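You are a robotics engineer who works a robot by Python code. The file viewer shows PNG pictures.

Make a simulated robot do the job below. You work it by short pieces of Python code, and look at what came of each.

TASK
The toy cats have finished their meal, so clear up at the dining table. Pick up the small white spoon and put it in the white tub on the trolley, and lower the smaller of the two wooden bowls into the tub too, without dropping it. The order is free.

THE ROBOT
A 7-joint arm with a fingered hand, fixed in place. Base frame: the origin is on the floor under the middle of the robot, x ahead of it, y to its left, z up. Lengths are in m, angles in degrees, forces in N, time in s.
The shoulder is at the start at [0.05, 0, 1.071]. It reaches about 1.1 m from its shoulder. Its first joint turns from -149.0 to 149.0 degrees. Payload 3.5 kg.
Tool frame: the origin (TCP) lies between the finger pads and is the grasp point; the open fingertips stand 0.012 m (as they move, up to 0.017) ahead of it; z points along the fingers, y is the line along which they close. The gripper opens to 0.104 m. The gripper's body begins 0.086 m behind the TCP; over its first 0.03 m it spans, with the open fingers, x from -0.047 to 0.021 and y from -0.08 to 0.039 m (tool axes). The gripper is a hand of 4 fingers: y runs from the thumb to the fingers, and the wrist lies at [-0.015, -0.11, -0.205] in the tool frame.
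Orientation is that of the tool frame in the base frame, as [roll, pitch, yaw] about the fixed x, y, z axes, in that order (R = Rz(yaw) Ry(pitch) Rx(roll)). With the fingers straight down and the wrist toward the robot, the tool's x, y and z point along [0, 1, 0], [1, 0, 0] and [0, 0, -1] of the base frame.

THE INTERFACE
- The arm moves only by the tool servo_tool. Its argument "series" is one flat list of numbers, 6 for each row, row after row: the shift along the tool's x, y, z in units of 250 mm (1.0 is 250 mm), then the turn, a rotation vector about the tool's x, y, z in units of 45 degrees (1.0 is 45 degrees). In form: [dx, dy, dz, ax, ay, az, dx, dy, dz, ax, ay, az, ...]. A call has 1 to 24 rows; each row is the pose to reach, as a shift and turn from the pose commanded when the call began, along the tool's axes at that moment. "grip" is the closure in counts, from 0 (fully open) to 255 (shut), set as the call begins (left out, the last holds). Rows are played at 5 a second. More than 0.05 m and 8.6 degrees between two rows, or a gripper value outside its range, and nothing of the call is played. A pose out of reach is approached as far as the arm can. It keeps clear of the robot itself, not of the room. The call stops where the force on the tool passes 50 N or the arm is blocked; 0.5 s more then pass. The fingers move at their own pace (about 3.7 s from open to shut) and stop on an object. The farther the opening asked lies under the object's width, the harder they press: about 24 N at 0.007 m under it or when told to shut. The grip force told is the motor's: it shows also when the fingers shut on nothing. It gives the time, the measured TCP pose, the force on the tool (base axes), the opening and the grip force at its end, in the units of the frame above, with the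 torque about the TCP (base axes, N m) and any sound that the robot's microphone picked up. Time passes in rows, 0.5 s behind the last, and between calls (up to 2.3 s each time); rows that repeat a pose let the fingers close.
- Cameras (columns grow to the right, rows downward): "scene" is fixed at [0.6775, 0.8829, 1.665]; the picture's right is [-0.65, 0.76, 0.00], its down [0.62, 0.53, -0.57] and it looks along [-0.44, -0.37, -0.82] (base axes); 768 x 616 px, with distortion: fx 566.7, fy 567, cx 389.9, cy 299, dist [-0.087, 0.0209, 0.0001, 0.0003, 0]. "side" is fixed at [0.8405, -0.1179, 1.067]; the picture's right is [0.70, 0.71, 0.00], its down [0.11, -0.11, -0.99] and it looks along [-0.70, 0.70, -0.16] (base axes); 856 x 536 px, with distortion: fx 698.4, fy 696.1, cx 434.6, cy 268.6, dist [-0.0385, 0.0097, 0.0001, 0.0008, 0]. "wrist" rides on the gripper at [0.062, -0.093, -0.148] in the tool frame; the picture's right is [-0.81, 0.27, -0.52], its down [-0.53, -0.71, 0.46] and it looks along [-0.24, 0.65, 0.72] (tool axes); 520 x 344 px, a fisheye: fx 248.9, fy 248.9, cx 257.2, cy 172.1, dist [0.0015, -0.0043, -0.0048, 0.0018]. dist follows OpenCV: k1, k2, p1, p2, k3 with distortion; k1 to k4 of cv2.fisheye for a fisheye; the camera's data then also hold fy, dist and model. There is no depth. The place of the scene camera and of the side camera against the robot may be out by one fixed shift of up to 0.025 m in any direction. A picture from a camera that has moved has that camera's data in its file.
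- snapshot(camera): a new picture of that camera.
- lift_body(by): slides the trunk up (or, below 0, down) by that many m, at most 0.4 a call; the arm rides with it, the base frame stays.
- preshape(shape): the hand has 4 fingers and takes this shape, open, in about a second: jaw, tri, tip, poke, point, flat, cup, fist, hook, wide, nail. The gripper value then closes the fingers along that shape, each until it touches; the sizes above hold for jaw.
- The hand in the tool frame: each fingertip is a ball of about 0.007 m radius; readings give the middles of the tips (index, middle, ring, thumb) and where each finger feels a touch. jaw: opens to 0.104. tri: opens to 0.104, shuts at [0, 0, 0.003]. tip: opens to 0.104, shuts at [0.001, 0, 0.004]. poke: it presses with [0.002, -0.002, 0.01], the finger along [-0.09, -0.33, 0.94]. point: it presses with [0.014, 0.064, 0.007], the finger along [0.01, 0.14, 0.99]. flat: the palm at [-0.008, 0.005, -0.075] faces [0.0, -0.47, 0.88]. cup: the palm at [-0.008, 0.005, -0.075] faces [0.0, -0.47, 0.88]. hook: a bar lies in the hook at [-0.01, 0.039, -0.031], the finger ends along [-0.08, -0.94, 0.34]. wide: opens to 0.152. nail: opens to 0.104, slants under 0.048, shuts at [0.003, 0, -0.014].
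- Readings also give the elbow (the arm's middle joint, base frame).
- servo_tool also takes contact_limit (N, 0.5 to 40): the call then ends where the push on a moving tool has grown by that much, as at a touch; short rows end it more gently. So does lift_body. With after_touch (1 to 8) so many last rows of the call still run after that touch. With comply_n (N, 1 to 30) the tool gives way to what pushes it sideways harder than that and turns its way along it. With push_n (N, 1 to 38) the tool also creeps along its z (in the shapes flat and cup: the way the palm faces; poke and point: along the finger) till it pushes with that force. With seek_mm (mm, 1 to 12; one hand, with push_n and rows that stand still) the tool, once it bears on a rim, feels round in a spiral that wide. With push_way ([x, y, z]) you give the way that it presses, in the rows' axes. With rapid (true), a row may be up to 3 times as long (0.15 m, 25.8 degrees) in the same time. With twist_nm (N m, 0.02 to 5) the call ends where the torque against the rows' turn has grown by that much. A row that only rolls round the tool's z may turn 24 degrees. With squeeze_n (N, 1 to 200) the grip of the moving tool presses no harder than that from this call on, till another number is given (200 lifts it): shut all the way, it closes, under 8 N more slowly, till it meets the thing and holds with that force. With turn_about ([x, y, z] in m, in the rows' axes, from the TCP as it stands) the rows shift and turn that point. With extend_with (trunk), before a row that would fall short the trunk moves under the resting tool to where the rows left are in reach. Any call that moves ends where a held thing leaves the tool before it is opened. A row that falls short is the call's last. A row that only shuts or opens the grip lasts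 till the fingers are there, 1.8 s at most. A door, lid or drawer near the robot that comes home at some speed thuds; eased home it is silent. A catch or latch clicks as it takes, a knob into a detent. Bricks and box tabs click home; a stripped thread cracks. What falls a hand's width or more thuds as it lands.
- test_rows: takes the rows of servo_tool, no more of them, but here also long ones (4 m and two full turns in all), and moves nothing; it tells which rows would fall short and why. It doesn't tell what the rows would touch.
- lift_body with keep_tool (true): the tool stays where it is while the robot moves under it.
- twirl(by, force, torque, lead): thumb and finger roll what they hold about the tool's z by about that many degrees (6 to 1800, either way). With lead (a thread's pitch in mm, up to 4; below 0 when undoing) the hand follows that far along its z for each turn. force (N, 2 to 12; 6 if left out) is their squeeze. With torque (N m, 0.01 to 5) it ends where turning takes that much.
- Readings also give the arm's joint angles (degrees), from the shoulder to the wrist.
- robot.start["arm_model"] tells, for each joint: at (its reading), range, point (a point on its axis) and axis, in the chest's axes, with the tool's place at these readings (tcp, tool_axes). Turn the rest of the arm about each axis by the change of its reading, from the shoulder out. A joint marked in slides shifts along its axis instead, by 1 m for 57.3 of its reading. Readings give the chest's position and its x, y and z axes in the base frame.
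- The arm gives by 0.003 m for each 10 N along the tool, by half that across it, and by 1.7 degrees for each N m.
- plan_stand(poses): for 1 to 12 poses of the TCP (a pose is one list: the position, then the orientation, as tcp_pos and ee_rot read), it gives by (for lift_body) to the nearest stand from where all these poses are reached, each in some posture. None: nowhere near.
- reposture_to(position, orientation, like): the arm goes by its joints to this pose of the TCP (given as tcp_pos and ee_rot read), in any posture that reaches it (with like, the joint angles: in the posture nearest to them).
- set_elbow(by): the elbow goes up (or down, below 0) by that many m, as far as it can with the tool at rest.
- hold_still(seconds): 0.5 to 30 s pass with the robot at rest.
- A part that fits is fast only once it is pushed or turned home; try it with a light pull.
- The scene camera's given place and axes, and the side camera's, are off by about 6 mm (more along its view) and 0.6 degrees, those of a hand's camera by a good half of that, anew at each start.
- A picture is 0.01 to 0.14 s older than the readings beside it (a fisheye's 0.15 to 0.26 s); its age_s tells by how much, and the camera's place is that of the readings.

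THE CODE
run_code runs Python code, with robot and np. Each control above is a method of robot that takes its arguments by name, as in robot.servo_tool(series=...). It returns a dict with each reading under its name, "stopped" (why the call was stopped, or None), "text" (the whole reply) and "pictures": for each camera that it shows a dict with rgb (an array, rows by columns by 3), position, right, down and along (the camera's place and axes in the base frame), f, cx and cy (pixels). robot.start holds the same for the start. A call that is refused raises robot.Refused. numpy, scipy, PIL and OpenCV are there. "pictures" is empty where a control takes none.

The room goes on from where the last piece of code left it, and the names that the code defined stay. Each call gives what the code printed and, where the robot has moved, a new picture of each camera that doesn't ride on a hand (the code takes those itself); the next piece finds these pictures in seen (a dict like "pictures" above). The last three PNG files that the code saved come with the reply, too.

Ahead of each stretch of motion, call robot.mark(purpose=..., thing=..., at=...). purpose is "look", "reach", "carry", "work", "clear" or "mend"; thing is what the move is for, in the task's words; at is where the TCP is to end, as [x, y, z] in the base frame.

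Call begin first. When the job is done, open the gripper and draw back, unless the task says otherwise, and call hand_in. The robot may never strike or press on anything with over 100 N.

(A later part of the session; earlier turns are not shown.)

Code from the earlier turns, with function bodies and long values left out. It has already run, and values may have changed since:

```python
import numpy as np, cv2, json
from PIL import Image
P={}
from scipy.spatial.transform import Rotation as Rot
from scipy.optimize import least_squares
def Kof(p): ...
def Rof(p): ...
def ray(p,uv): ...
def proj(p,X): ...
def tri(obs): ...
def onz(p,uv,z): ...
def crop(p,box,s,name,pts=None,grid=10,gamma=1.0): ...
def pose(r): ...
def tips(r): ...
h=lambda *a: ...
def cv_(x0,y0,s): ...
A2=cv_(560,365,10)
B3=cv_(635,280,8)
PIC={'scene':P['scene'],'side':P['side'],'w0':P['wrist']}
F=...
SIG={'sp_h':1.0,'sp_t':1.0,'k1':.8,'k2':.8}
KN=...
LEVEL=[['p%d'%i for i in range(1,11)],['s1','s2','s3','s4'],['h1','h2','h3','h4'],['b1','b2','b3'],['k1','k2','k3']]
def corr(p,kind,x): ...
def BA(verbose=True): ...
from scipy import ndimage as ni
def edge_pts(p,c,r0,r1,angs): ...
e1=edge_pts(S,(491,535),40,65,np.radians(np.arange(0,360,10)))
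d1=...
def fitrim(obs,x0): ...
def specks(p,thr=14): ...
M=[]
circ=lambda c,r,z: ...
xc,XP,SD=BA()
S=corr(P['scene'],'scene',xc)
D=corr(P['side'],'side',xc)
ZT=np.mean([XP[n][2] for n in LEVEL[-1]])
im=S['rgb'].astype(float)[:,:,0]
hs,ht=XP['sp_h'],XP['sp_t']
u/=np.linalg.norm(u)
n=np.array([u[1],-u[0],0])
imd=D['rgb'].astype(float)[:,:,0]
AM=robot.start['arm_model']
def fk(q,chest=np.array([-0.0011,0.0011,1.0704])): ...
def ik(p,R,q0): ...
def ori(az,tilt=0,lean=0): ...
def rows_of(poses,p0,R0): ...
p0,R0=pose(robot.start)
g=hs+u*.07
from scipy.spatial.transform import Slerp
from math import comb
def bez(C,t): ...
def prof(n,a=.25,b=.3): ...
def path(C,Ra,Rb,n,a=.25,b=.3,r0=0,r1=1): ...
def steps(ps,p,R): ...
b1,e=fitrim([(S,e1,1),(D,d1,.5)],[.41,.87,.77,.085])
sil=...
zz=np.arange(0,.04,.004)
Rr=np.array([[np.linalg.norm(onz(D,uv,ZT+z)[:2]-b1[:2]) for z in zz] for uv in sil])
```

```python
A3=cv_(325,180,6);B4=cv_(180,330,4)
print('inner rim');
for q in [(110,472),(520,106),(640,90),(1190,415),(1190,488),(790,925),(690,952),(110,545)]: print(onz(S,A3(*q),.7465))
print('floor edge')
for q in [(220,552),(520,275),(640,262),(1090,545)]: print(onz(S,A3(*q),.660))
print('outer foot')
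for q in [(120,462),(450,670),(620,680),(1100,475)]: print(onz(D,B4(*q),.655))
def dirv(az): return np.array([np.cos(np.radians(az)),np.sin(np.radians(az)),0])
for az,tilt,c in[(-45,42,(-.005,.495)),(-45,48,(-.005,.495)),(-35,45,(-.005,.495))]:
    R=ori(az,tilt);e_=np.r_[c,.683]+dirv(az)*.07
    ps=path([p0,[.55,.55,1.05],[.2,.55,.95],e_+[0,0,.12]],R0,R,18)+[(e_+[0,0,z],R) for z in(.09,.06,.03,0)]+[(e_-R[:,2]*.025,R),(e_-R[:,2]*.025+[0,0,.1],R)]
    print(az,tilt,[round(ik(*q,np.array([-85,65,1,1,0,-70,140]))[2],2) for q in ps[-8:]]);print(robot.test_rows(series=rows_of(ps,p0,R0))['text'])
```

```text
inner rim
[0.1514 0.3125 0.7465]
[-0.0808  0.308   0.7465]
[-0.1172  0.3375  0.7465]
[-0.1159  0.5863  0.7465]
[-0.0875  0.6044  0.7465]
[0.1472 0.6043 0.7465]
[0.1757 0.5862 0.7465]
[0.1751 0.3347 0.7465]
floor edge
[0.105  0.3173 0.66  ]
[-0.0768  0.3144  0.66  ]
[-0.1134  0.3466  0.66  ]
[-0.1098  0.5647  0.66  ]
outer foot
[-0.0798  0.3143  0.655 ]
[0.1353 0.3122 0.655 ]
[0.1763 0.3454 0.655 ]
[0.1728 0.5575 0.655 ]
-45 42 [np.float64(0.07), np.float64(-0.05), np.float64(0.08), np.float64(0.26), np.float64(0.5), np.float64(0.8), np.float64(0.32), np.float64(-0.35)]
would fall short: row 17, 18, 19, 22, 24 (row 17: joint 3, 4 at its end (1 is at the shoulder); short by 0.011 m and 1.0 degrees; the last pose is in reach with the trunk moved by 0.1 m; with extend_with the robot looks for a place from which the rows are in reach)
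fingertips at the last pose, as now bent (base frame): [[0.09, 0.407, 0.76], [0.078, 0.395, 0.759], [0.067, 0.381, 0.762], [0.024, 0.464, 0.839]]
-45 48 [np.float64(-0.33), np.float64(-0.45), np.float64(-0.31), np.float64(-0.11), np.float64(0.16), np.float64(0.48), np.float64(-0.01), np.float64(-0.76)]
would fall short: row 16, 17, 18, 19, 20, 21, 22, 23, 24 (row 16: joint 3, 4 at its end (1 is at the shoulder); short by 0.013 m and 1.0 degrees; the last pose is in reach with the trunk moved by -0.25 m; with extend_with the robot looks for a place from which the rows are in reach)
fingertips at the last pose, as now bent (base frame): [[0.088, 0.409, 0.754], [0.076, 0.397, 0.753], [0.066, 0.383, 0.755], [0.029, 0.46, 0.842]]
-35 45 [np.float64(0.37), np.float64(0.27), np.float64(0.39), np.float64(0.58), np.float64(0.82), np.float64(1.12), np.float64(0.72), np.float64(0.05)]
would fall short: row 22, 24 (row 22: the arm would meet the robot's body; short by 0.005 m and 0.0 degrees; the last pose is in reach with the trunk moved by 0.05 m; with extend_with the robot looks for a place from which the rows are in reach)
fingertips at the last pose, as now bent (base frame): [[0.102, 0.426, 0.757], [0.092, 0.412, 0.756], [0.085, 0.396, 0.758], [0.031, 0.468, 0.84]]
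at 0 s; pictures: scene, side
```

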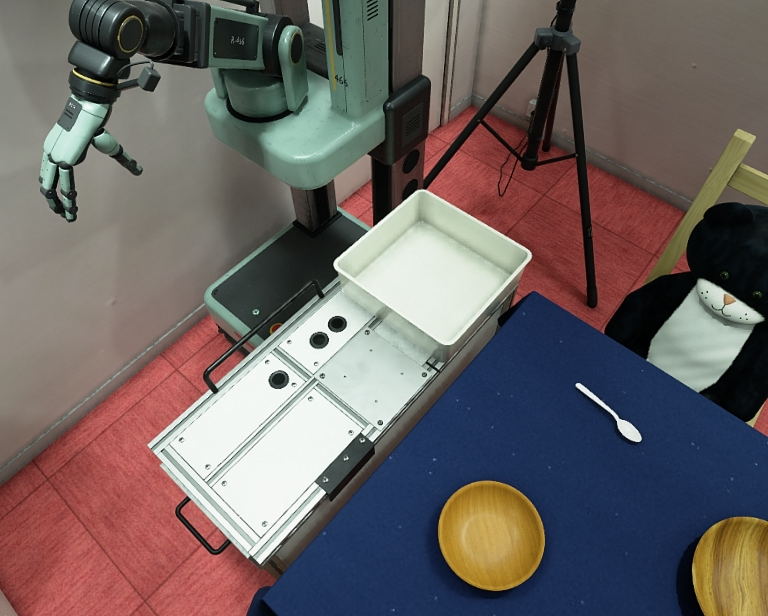

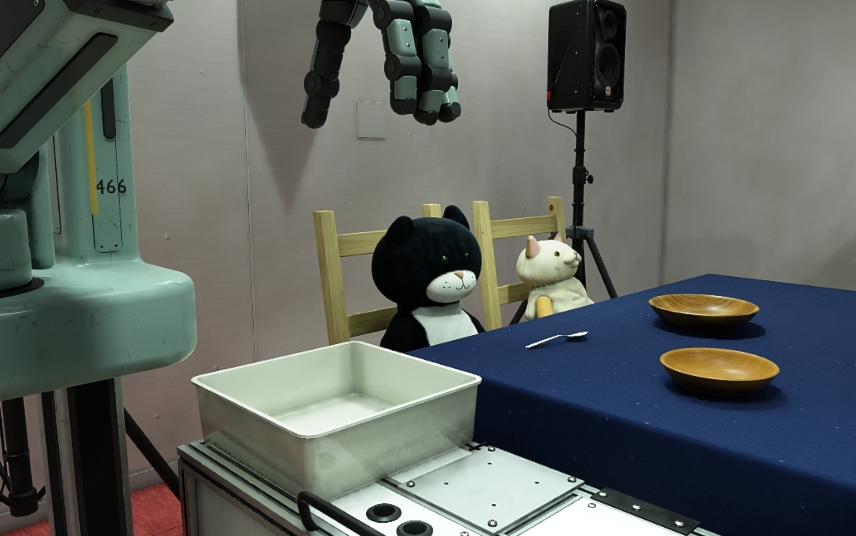

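```python
print('platform edge',onz(S,h(700,285),.93),onz(S,h(700,335),.83))
Rs_=ori(-8,0,10)
g=hs+u*.067-n*.0008;g[2]=ZT+.014
print(ik(g+[0,0,.09],Rs_,np.array([-90,85,13,13,-30,-80,100])))
pre=g+[0,0,.13]
ps=path([p0,[.44,.42,1.03],[.14,.78,.93],pre],R0,Rs_,24,.2,.28)
print(steps(ps,p0,R0))
t=robot.test_rows(series=rows_of(ps,p0,R0))['text'];print(t)
CMD=[p0,R0]
def go(ps,**kw):
    r=robot.servo_tool(series=rows_of(ps,*CMD),**kw)
    CMD[:]=list(pose(r)) if r['stopped'] else list(ps[-1])
    print(r['text']);return r
if t.startswith('every row'):
    robot.mark(purpose='reach',thing='small white spoon',at=[float(v) for v in g])
    r=go(ps,grip=180)
    r1=r
    for c,k in(('wrist','w1'),('scene','S1'),('side','D1')): P[k]=robot.snapshot(camera=c)['pictures'][c]
    W=corr(P['w1'],'w',xc)
    crop(W,(0,0,520,344),3,'a.png',proj(W,np.r_[[hs,ht],circ(b1,b1[3],b1[2])[::3]]),grid=20)
    print(pre)
```

```text
platform edge [0.0265 0.2309 0.93  ] [0.0017 0.2    0.83  ]
[-94.6693  87.434   13.4025  13.4025 -38.2022 -87.8294 107.6532]
(np.float64(0.0435615259118978), np.float64(0.6412815584272926))
every row is in reach
fingertips at the last pose, as now bent (base frame): [[0.154, 0.896, 0.87], [0.152, 0.879, 0.866], [0.15, 0.862, 0.867], [0.037, 0.906, 0.87]]
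time: 6.1
tcp_pos: [0.0953, 0.8976, 0.8718]
ee_rot: [179.9, -9.7, 82.1]
contact_force: [-0.5, 0.4, -0.1]
ft_torque: [0.01, 0.01, 0.0]
finger_gap: 0.0296
gripper_force: 0.0
shape: jaw
fingertips: [[0.0055, 0.0218, 0.0035], [-0.012, 0.0228, 0.004], [-0.0274, 0.0229, -0.0006], [0.0, -0.0226, 0.0029]]
joint angles: [-94.7, 90.2, 13.3, 13.3, -38.2, -90.1, 105.9]
elbow: [-0.0151, 0.7628, 1.0704]
joints allow a turn about the tool's z of: [0.0, -180.0]
trunk travel left (down, up): [-0.556, 0.154]
chest position: [-0.0009, 0.0018, 1.0706]
chest axes: [[1.0, 0.0, 0.0011], [0.0, 1.0, -0.0017], [-0.0011, 0.0017, 1.0]]
[0.0953 0.8989 0.8732]
at 6 s; pictures: scene, side, a.png
```

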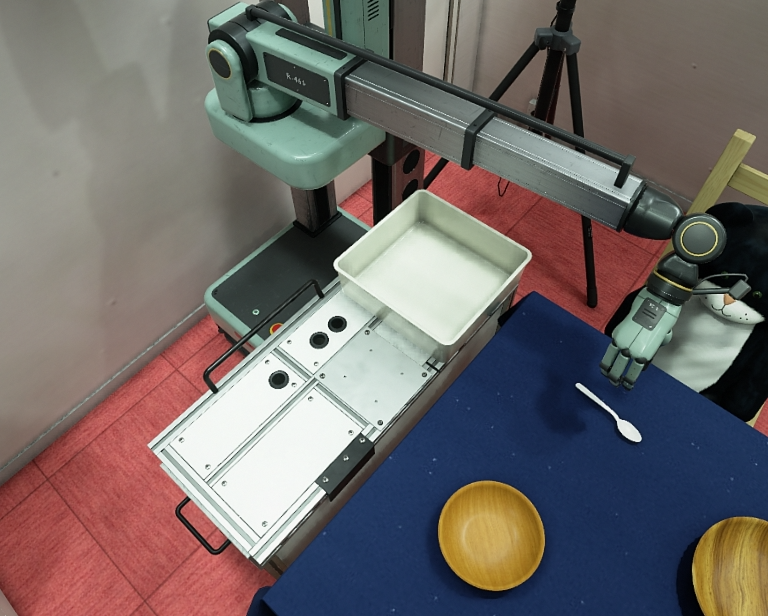

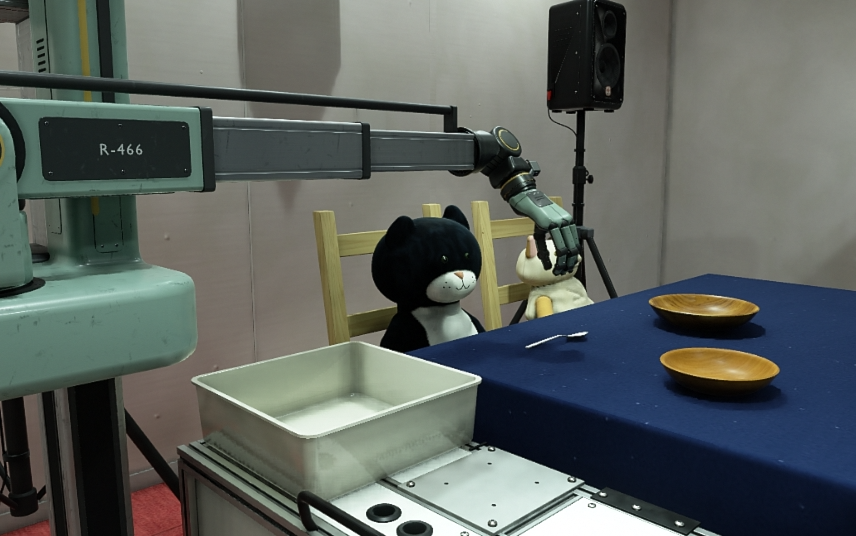

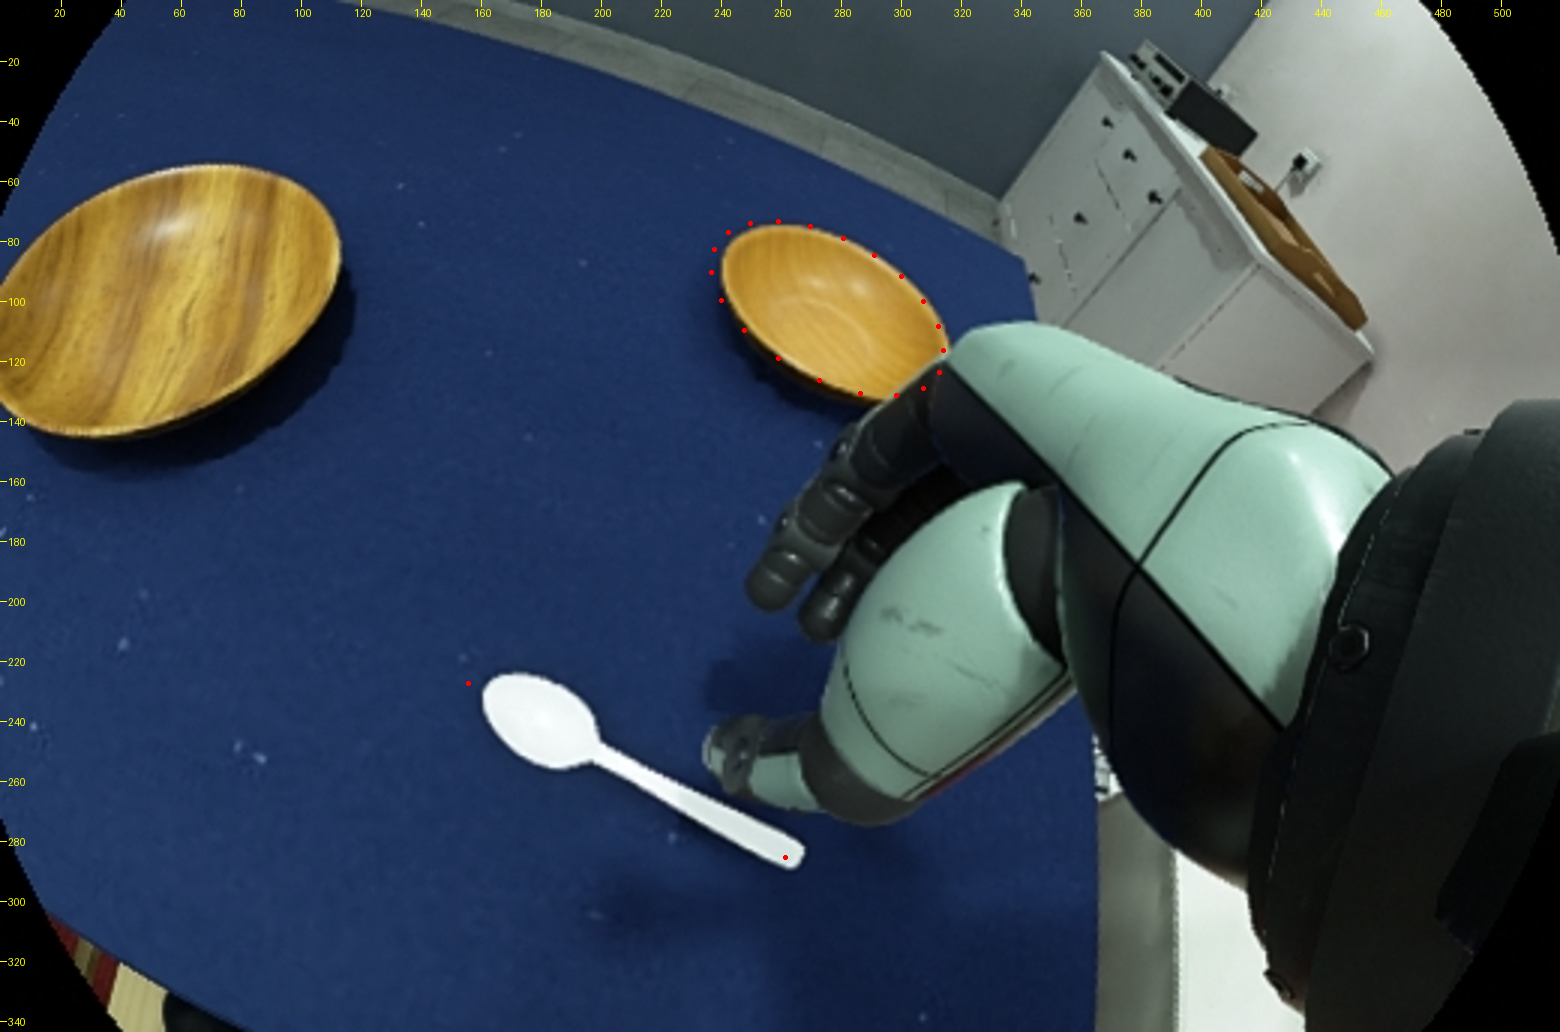

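```python
robot.mark(purpose='reach',thing='small white spoon',at=[float(v) for v in g])
r=robot.lift_body(by=-0.09);print(r['text']);r2=r
CMD[0]=CMD[0]+[0,0,-.09]
for c,k in(('wrist','w2'),('scene','S2'),('side','D2')): P[k]=robot.snapshot(camera=c)['pictures'][c]
W2=corr(P['w2'],'w',xc)
T2=tips(r2);print(T2)
crop(W,(140,180,300,310),8,'a.png',proj(W,tips(r1)))
crop(W2,(130,140,330,310),7,'b.png',proj(W2,np.r_[[hs,ht],T2]))
crop(corr(P['S2'],'scene',xc),(550,300,660,450),7,'c1.png',proj(S,T2))
crop(corr(P['D2'],'side',xc),(490,210,600,360),7,'c2.png',proj(D,T2),gamma=.6)
def join(names,out):
    ims=[Image.open(n) for n in names];im=Image.new('RGB',(sum(i.width for i in ims),max(i.height for i in ims)));x=0
    for i in ims: im.paste(i,(x,0));x+=i.width
    im.save(out)
    import os
    for n in names: os.remove(n)
join(['c1.png','c2.png'],'c.png')
```

```text
time: 7.8
tcp_pos: [0.0939, 0.8977, 0.7826]
ee_rot: [179.9, -9.7, 82.1]
contact_force: [-0.5, -0.2, 0.1]
ft_torque: [0.03, 0.01, -0.01]
finger_gap: 0.0296
gripper_force: 0.1
shape: jaw
fingertips: [[0.0055, 0.0218, 0.0035], [-0.012, 0.0228, 0.004], [-0.0274, 0.0229, -0.0006], [0.0, -0.0226, 0.0029]]
joint angles: [-94.7, 90.2, 13.3, 13.3, -38.1, -90.1, 105.9]
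elbow: [-0.0118, 0.7598, 0.9844]
trunk travel left (down, up): [-0.466, 0.244]
chest position: [-0.0015, 0.0015, 0.9803]
chest axes: [[1.0, 0.0, 0.0011], [0.0, 1.0, -0.0017], [-0.0011, 0.0017, 1.0]]
[[0.1163 0.9007 0.7801]
 [0.115  0.8835 0.7767]
 [0.1129 0.8677 0.7786]
 [0.0716 0.9013 0.7797]]
at 8 s; pictures: scene, side, a.png, b.png, c.png
```

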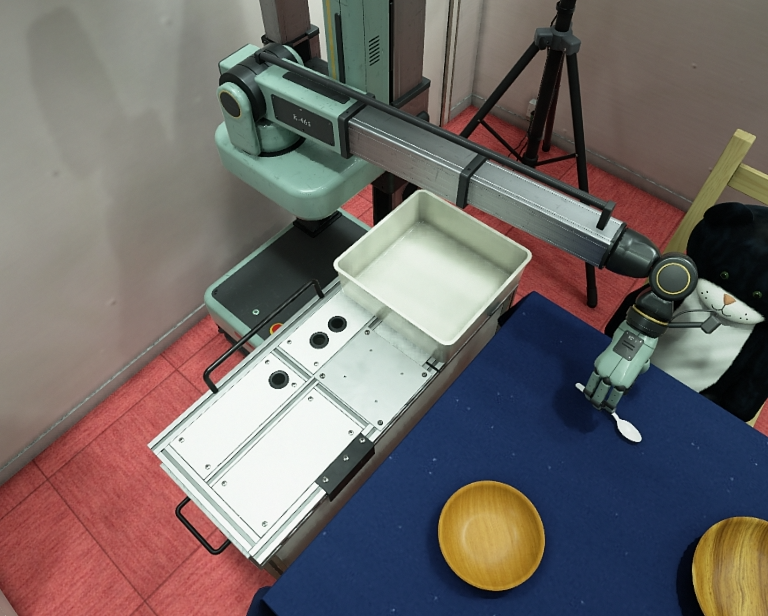

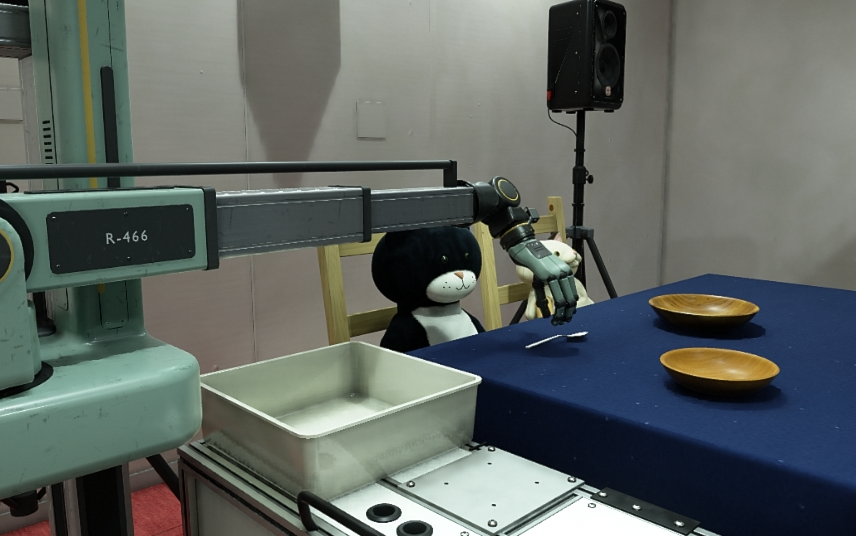

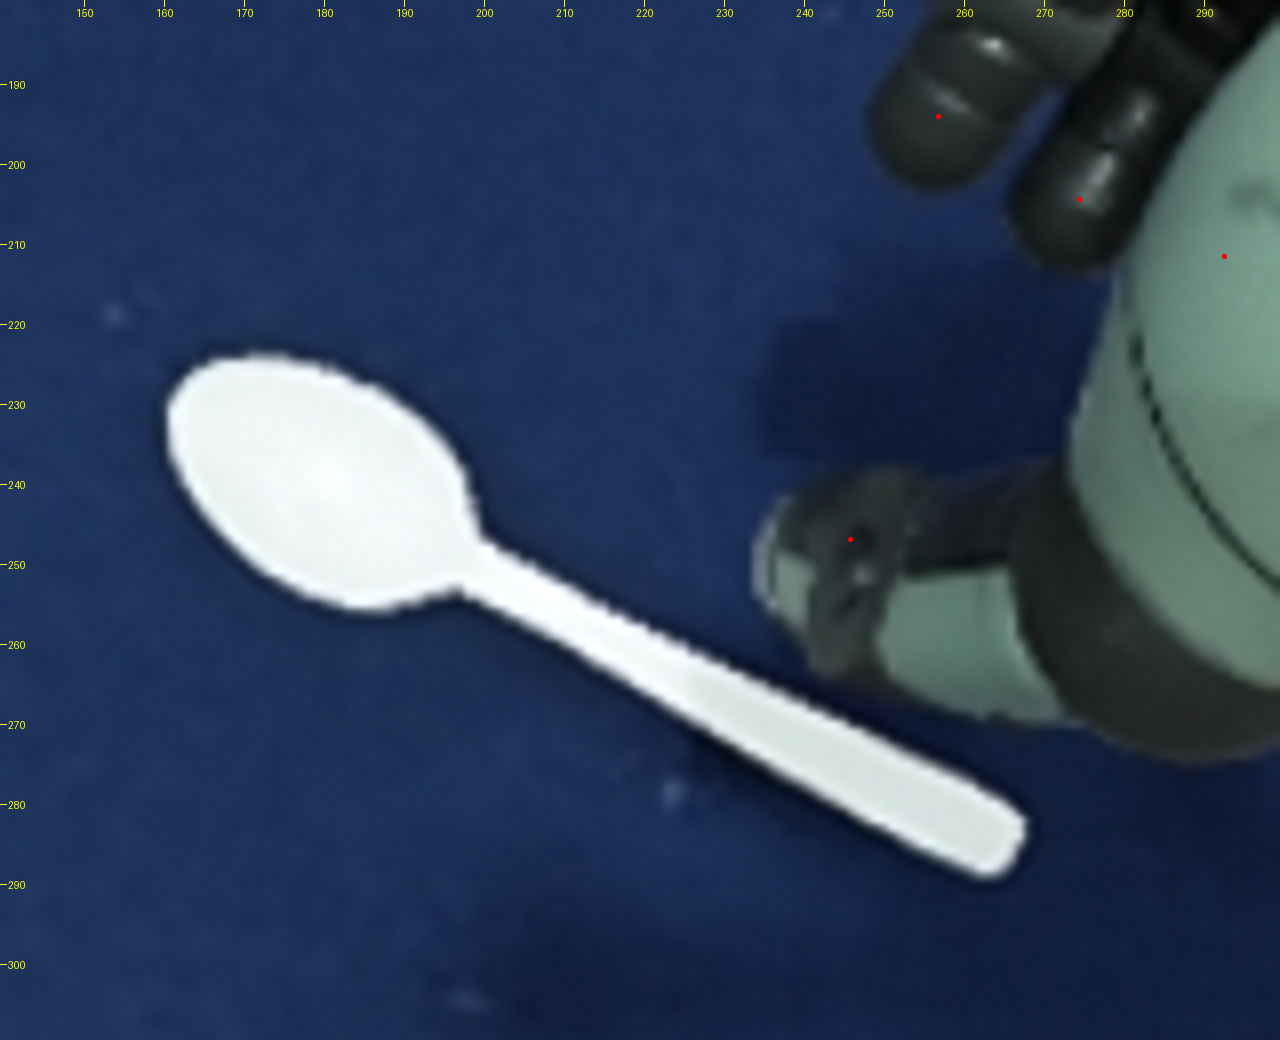

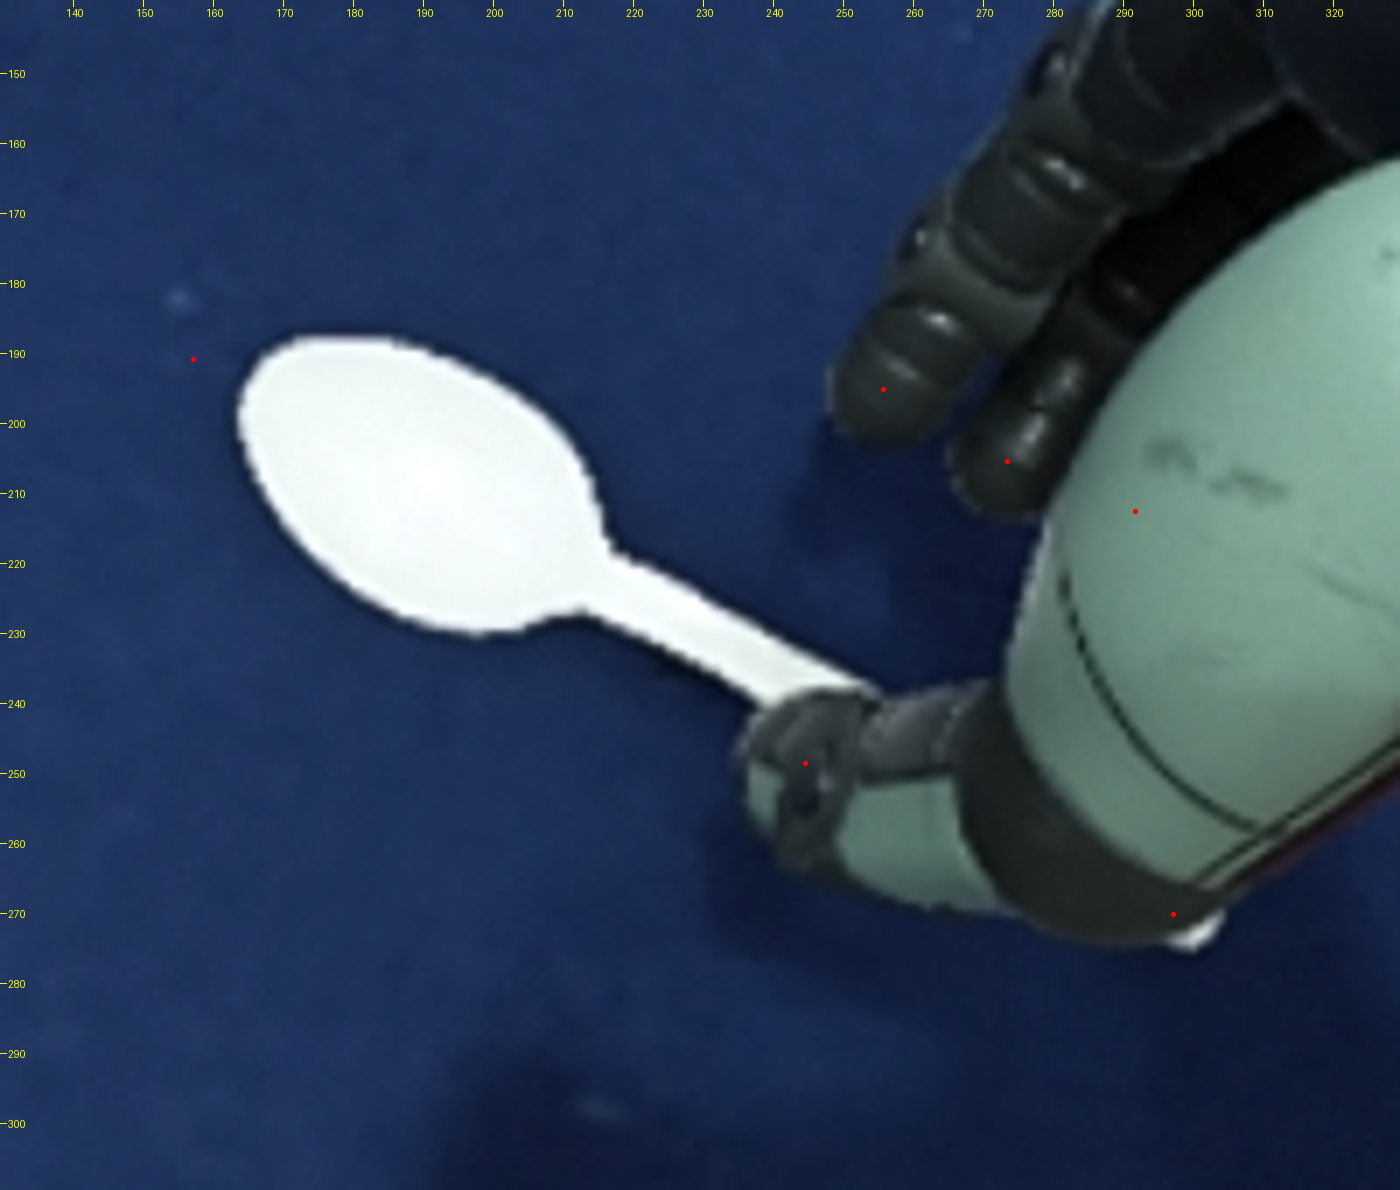

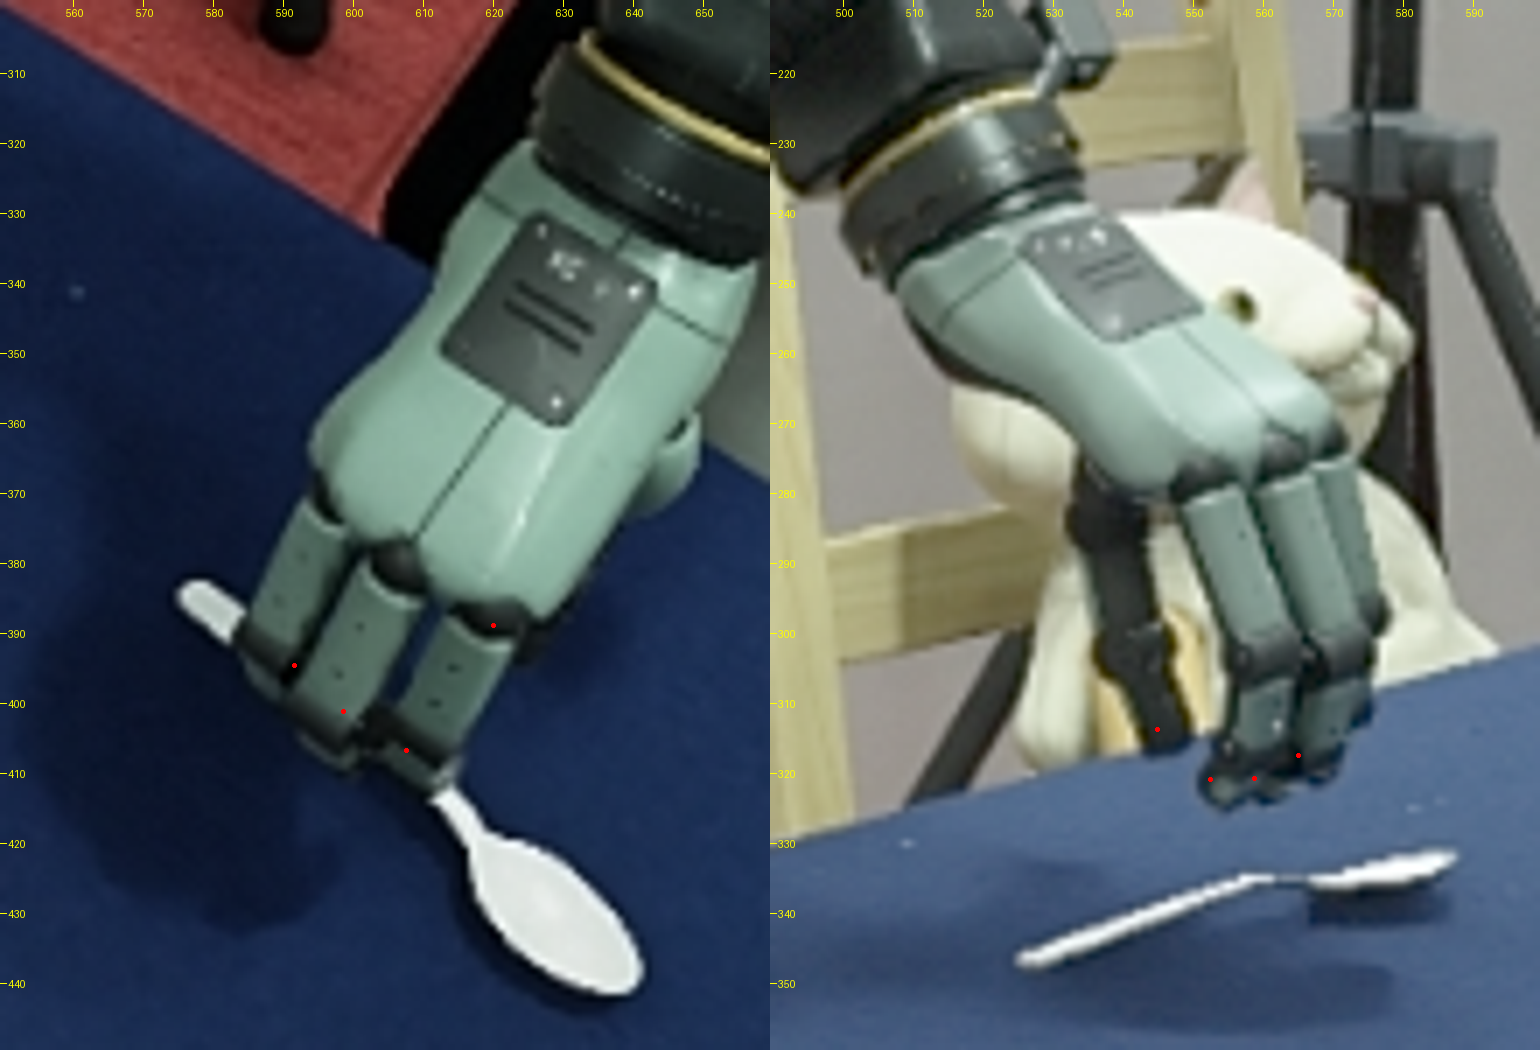

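```python
PIC['w1']=P['w1'];PIC['w2']=P['w2']
U1=cv_(140,180,8);U2=cv_(130,140,7)
F['sp_h'].update(w1=U1(1016,852));F['sp_t'].update(w1=U1(172,392),w2=U2(249,375))
F['sp_n']={'scene':A2(582,548),'w1':U1(472,566),'w2':U2(598,581)};SIG['sp_n']=.8
KN+=[('w1',tips(r1)[0],U1(934,124),1),('w1',tips(r1)[1],U1(1073,207),1),('w2',T2[0],U2(887,388),1),('w2',T2[1],U2(1009,461),1),('side',T2[3],cv_(490,210,7)(1166-770,728),.8),('side',T2[2],cv_(490,210,7)(1222-770,783),.8)]
xc,XP,SD=BA(False); S=corr(P['scene'],'scene',xc);D=corr(P['side'],'side',xc)
ZT=np.mean([XP[k][2] for k in LEVEL[-1]])
ss=specks(S,7)
for k in('w1','w2'):
    Wk=corr(P[k],'w',xc);sw=specks(Wk,8)
    for i,a in enumerate(ss):
        X=onz(S,a[:2],ZT);q=proj(Wk,X)[0];d=np.linalg.norm(sw[:,:2]-q,axis=1)
        if d.min()<2.5:
            print(k,X,d.min());F.setdefault('q%d'%i,{'scene':tuple(a[:2])})[k]=tuple(sw[d.argmin(),:2])
            if 'q%d'%i not in LEVEL[-1]: LEVEL[-1].append('q%d'%i)
xc,XP,SD=BA(); S=corr(P['scene'],'scene',xc);D=corr(P['side'],'side',xc);W=corr(P['w1'],'w',xc);W2=corr(P['w2'],'w',xc)
ZT=np.mean([XP[k][2] for k in LEVEL[-1]]);print('table',ZT,'trolley',XP['p1'])
for k in('sp_h','sp_n','sp_t'):print(k,XP[k],SD[k])
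b1,e=fitrim([(S,e1,1),(D,d1,.5)],[.41,.87,.77,.085]);print(b1,e)
for q in [(110,472),(520,106),(640,90),(1190,415),(1190,488),(790,925),(690,952),(110,545)]: print(onz(S,A3(*q),ZT+.017))
```

```text
w1 [0.0225 0.7583 0.7314] 0.8935341836037998
w1 [0.0409 0.9041 0.7314] 0.6378660612363425
w1 [0.0525 1.0455 0.7314] 0.4585372566927022
w1 [0.0531 1.0562 0.7314] 0.4928107834420596
w1 [0.1246 0.9843 0.7314] 0.812619174708036
w1 [0.2268 0.8846 0.7314] 0.06568826058449051
w1 [0.0154 1.149  0.7314] 0.14767974504449632
w1 [0.249  0.8722 0.7314] 0.34411737924872965
w1 [0.0677 1.1253 0.7314] 0.21403589480112703
w1 [0.0914 1.1285 0.7314] 0.3022305290578326
w1 [0.2455 0.9984 0.7314] 0.43939200496612024
w1 [0.1575 1.114  0.7314] 0.1773357711109102
w1 [0.2896 1.04   0.7314] 0.34893779821890025
w1 [0.3945 1.0221 0.7314] 0.5589973655944507
w2 [0.0146 0.6682 0.7314] 2.211258103940678
w2 [0.0225 0.7583 0.7314] 0.13000249874108954
w2 [0.0409 0.9041 0.7314] 1.014205881273767
w2 [0.0525 1.0455 0.7314] 1.2209936657323812
w2 [0.0531 1.0562 0.7314] 1.167424517238839
w2 [0.1246 0.9843 0.7314] 1.2937584520041647
w2 [0.2268 0.8846 0.7314] 0.8774591727393896
w2 [0.249  0.8722 0.7314] 0.8743454599677604
w2 [0.0677 1.1253 0.7314] 1.0948836477555892
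w2 [0.0914 1.1285 0.7314] 1.1356272322579126
w2 [0.2455 0.9984 0.7314] 1.2515581585433444
w2 [0.1575 1.114  0.7314] 1.192747629129092
w2 [0.2896 1.04   0.7314] 1.1837518088572379
w2 [0.3945 1.0221 0.7314] 1.3270218672510132
cost 26.77603123832075 shift [-0.0181 -0.0068 -0.0044]
[-0.0026 -0.0022  0.0019] [ 0.3704 -0.1086 -0.0199]
[0.0012 0.0006 0.0115] [-0.0599 -0.2921  0.0077]
[-0.0013 -0.0001  0.0025] [ 0.1002  0.2539 -0.248 ]
[('known', 'side', array([-1. ,  0.8])), ('known', 'side', array([-0.7, -1.1]))]
table 0.7312566854123291 trolley [0.3994 0.5514 0.6567]
sp_h [0.0838 0.8261 0.7342] [0.0012 0.0011 0.0016]
sp_n [0.1021 0.9202 0.7407] [0.0009 0.0007 0.0018]
sp_t [0.1123 0.9698 0.7412] [0.001  0.0008 0.0015]
[0.4094 0.8584 0.768  0.0813] 0.5729585957095648
[0.1536 0.3096 0.7483]
[-0.077   0.3046  0.7483]
[-0.1132  0.3337  0.7483]
[-0.1125  0.5807  0.7483]
[-0.0844  0.5988  0.7483]
[0.1487 0.5992 0.7483]
[0.1771 0.5813 0.7483]
[0.1771 0.3317 0.7483]
at 8 s; pictures: none, as the robot has not moved
```

```python
hs,ht=XP['sp_h'],XP['sp_t'];u=(ht-hs);u[2]=0;u/=np.linalg.norm(u)
g=hs+u*.068;g[2]=ZT+.013
Rs_=ori(-10.5,0,9)
DZ=np.array([0,0,.09])
print(g,ik(g+DZ,Rs_,np.array([-90,85,13,13,-30,-80,100])))
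off=np.array([.0005,.001,.001]) # commanded minus measured
a=g+off+[0,0,.004]
ps=path([CMD[0],np.r_[a[:2],.77],a],CMD[1],Rs_,8,.2,.4)+[(a-[0,0,.001*i],Rs_) for i in range(1,9)]
t=robot.test_rows(series=rows_of(ps,*CMD))['text'];print(t)
if t.startswith('every row'):
    robot.mark(purpose='reach',thing='small white spoon',at=[float(v) for v in g])
    r=go(ps,grip=196,contact_limit=2.0)
    def wshot(name='a.png',box=(130,110,350,310),s=5,pts=None,gamma=1):
        w=corr(robot.snapshot(camera='wrist')['pictures']['wrist'],'w',xc);crop(w,box,s,name,None if pts is None else proj(w,pts),gamma=gamma,grid=20);return w
    def fshot(cam,X,half,s,name,pts=None,gamma=.7):
        w=corr(robot.snapshot(camera=cam)['pictures'][cam],cam,xc);c=proj(w,X)[0].astype(int)
        crop(w,(c[0]-half,c[1]-half,c[0]+half,c[1]+half),s,name,None if pts is None else proj(w,pts),gamma=gamma);return w
    wshot();fshot('side',g,45,10,'b.png');print(tips(r))
```

```text
[0.097  0.8928 0.7443] [-94.5944  87.5633  13.4689  13.4689 -37.8795 -90.1817 108.8768]
every row is in reach
fingertips at the last pose, as now bent (base frame): [[0.119, 0.895, 0.737], [0.116, 0.878, 0.735], [0.114, 0.862, 0.736], [0.074, 0.897, 0.737]]
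time: 11.4
tcp_pos: [0.0983, 0.8926, 0.7438]
ee_rot: [179.8, -9.1, 79.7]
contact_force: [1.4, -0.2, 2.3]
ft_torque: [-0.02, -0.07, 0.0]
finger_gap: 0.0232
gripper_force: 0.0
shape: jaw
fingertips: [[0.0059, 0.0189, 0.0045], [-0.011, 0.0192, 0.0041], [-0.0267, 0.0205, -0.0003], [-0.0004, -0.0193, 0.0035]]
joint angles: [-94.6, 87.7, 13.4, 13.4, -38.0, -90.1, 108.9]
elbow: [-0.0119, 0.7632, 0.9505]
joints allow a turn about the tool's z of: [0.0, -180.0]
trunk travel left (down, up): [-0.466, 0.244]
chest position: [-0.0015, 0.0013, 0.9803]
chest axes: [[1.0, 0.0, 0.0011], [0.0, 1.0, -0.0015], [-0.0011, 0.0015, 1.0]]
stopped in row 15: the force on the tool changed by as much as was asked; the commanded pose now lies on the row's line, as far along as the tool got
[[0.1181 0.8956 0.7404]
 [0.1154 0.8791 0.7381]
 [0.1137 0.8629 0.7399]
 [0.0794 0.8962 0.7402]]
at 11 s; pictures: scene, side, a.png, b.png
```

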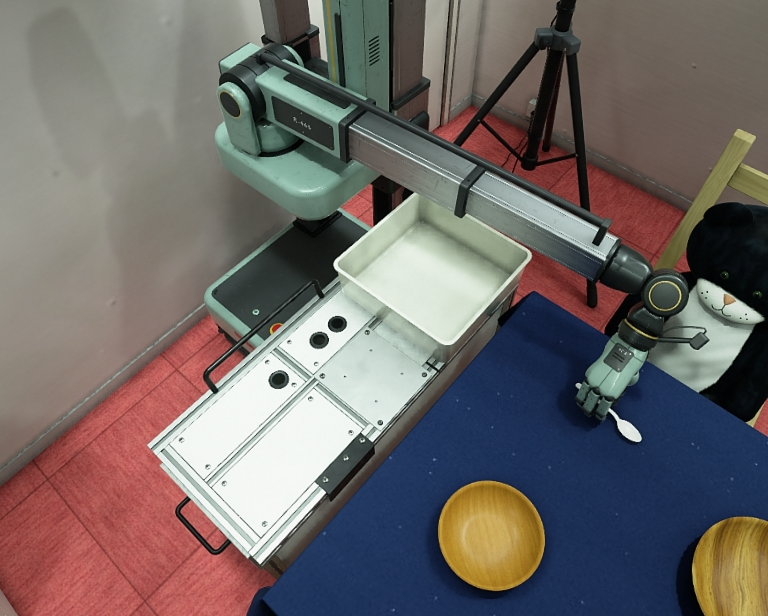

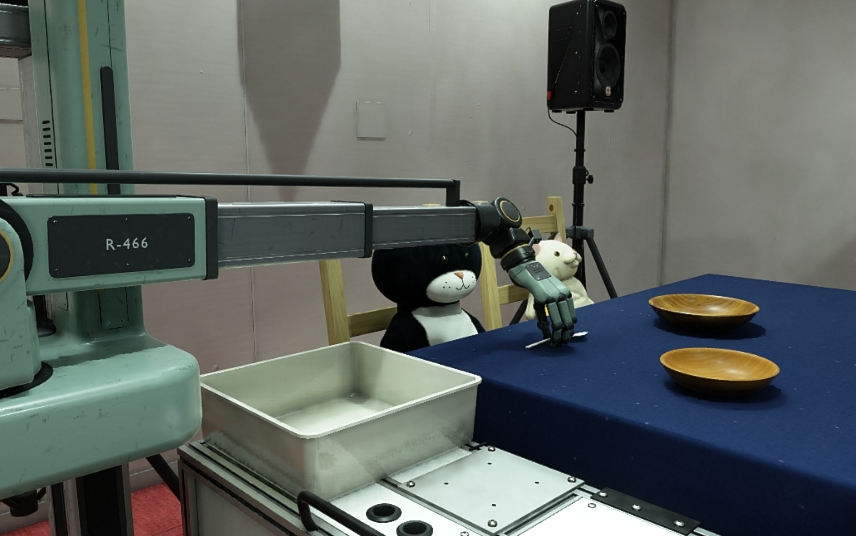

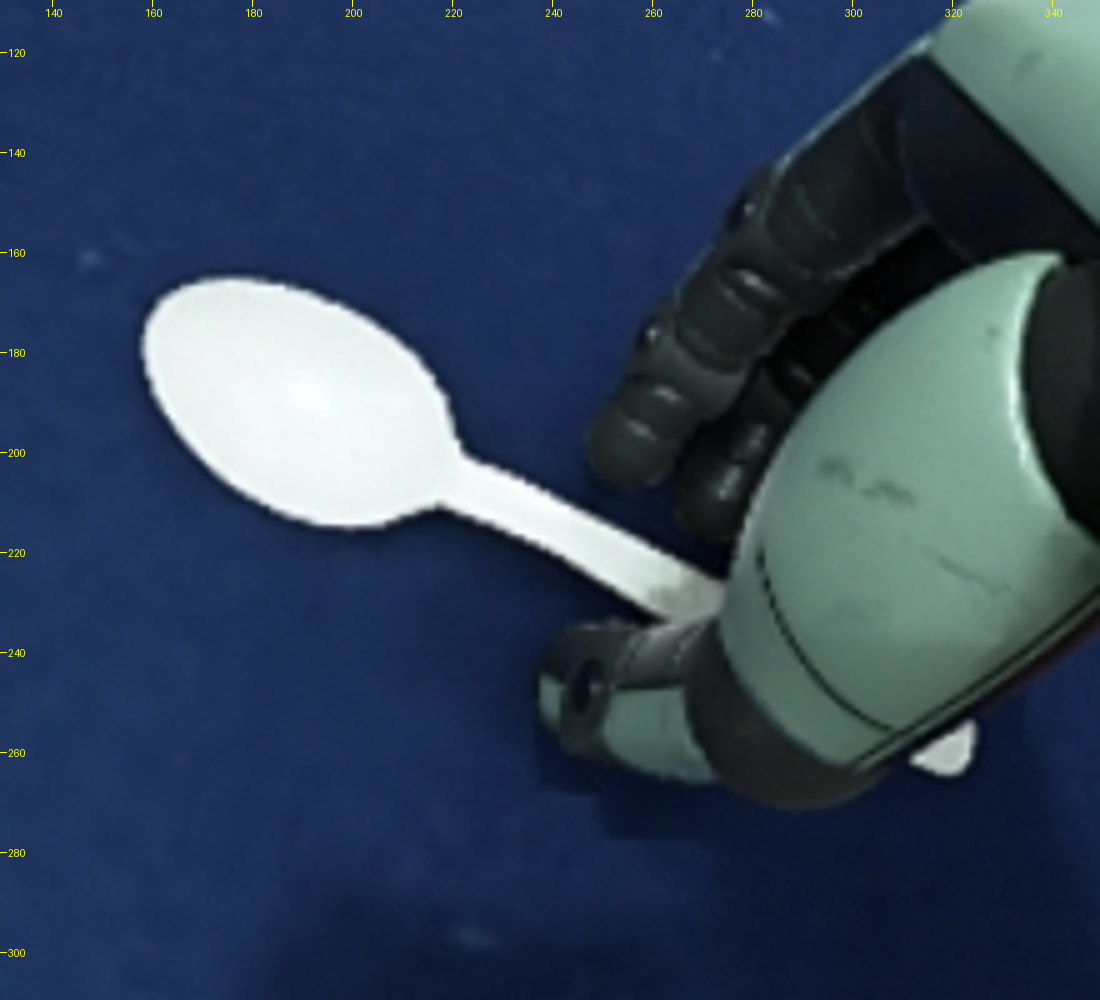

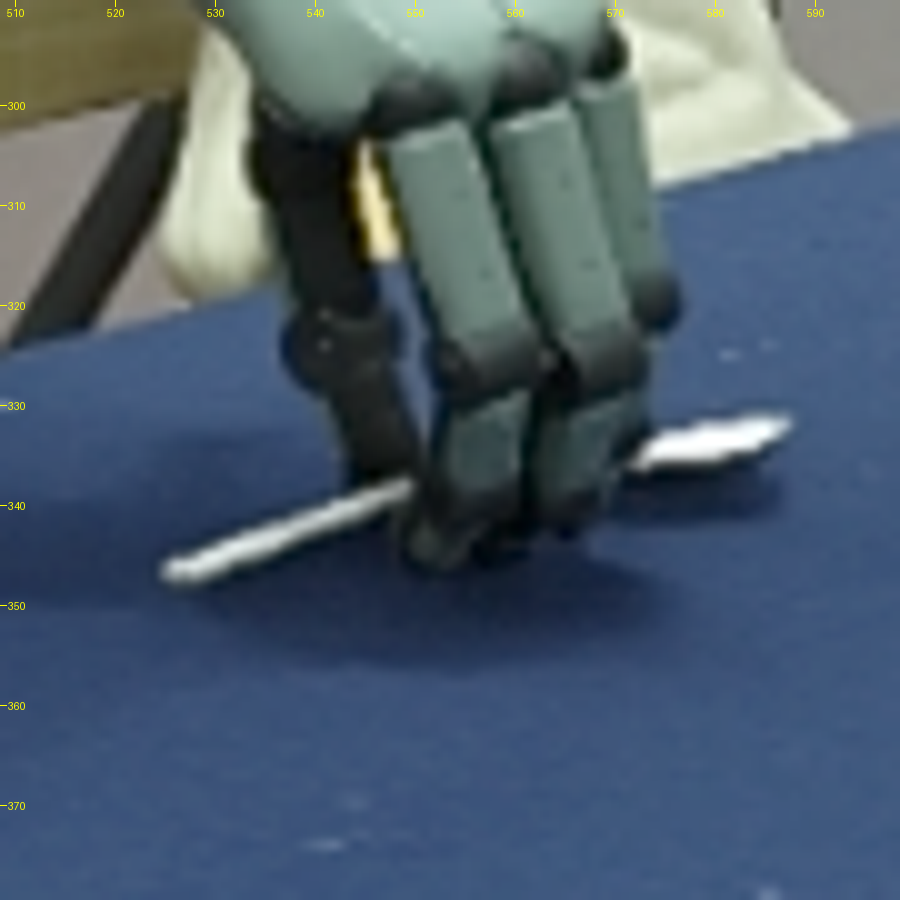

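```python
CMD[:]=[np.r_[a[:2],0.7443],Rs_]
q=(CMD[0]+[0,0,.0005],Rs_)
r=go([q]*5,grip=255,squeeze_n=7)
wshot();fshot('side',g,45,10,'b.png');print(tips(r))
```

```text
time: 13.8
tcp_pos: [0.0982, 0.8925, 0.7439]
ee_rot: [179.9, -9.1, 79.6]
contact_force: [0.5, 0.1, 1.4]
mean force: [0.89, -0.32, 1.35]
ft_torque: [-0.01, 0.0, 0.0]
finger_gap: 0.0
gripper_force: 7.3
shape: jaw
fingertips: [[0.0062, 0.0075, 0.0051], [-0.011, 0.0071, 0.0041], [-0.0278, 0.0051, -0.0005], [0.001, -0.0104, 0.0046]]
touch: [[0.0062, 0.004, 0.0017], [-0.0107, 0.0014, 0.0022], [-0.0264, 0.0005, 0.0011], [0.0001, -0.0052, 0.0031]]
joint angles: [-94.6, 87.7, 13.4, 13.4, -37.9, -90.1, 108.8]
elbow: [-0.0123, 0.7653, 0.9526]
joints allow a turn about the tool's z of: [0.0, -180.0]
trunk travel left (down, up): [-0.466, 0.244]
chest position: [-0.0015, 0.0014, 0.9803]
chest axes: [[1.0, 0.0, 0.0011], [0.0, 1.0, -0.0016], [-0.0011, 0.0016, 1.0]]
[[0.1068 0.898  0.7399]
 [0.1033 0.8812 0.7381]
 [0.0982 0.8645 0.74  ]
 [0.0883 0.8961 0.7395]]
at 14 s; pictures: scene, side, a.png, b.png
```

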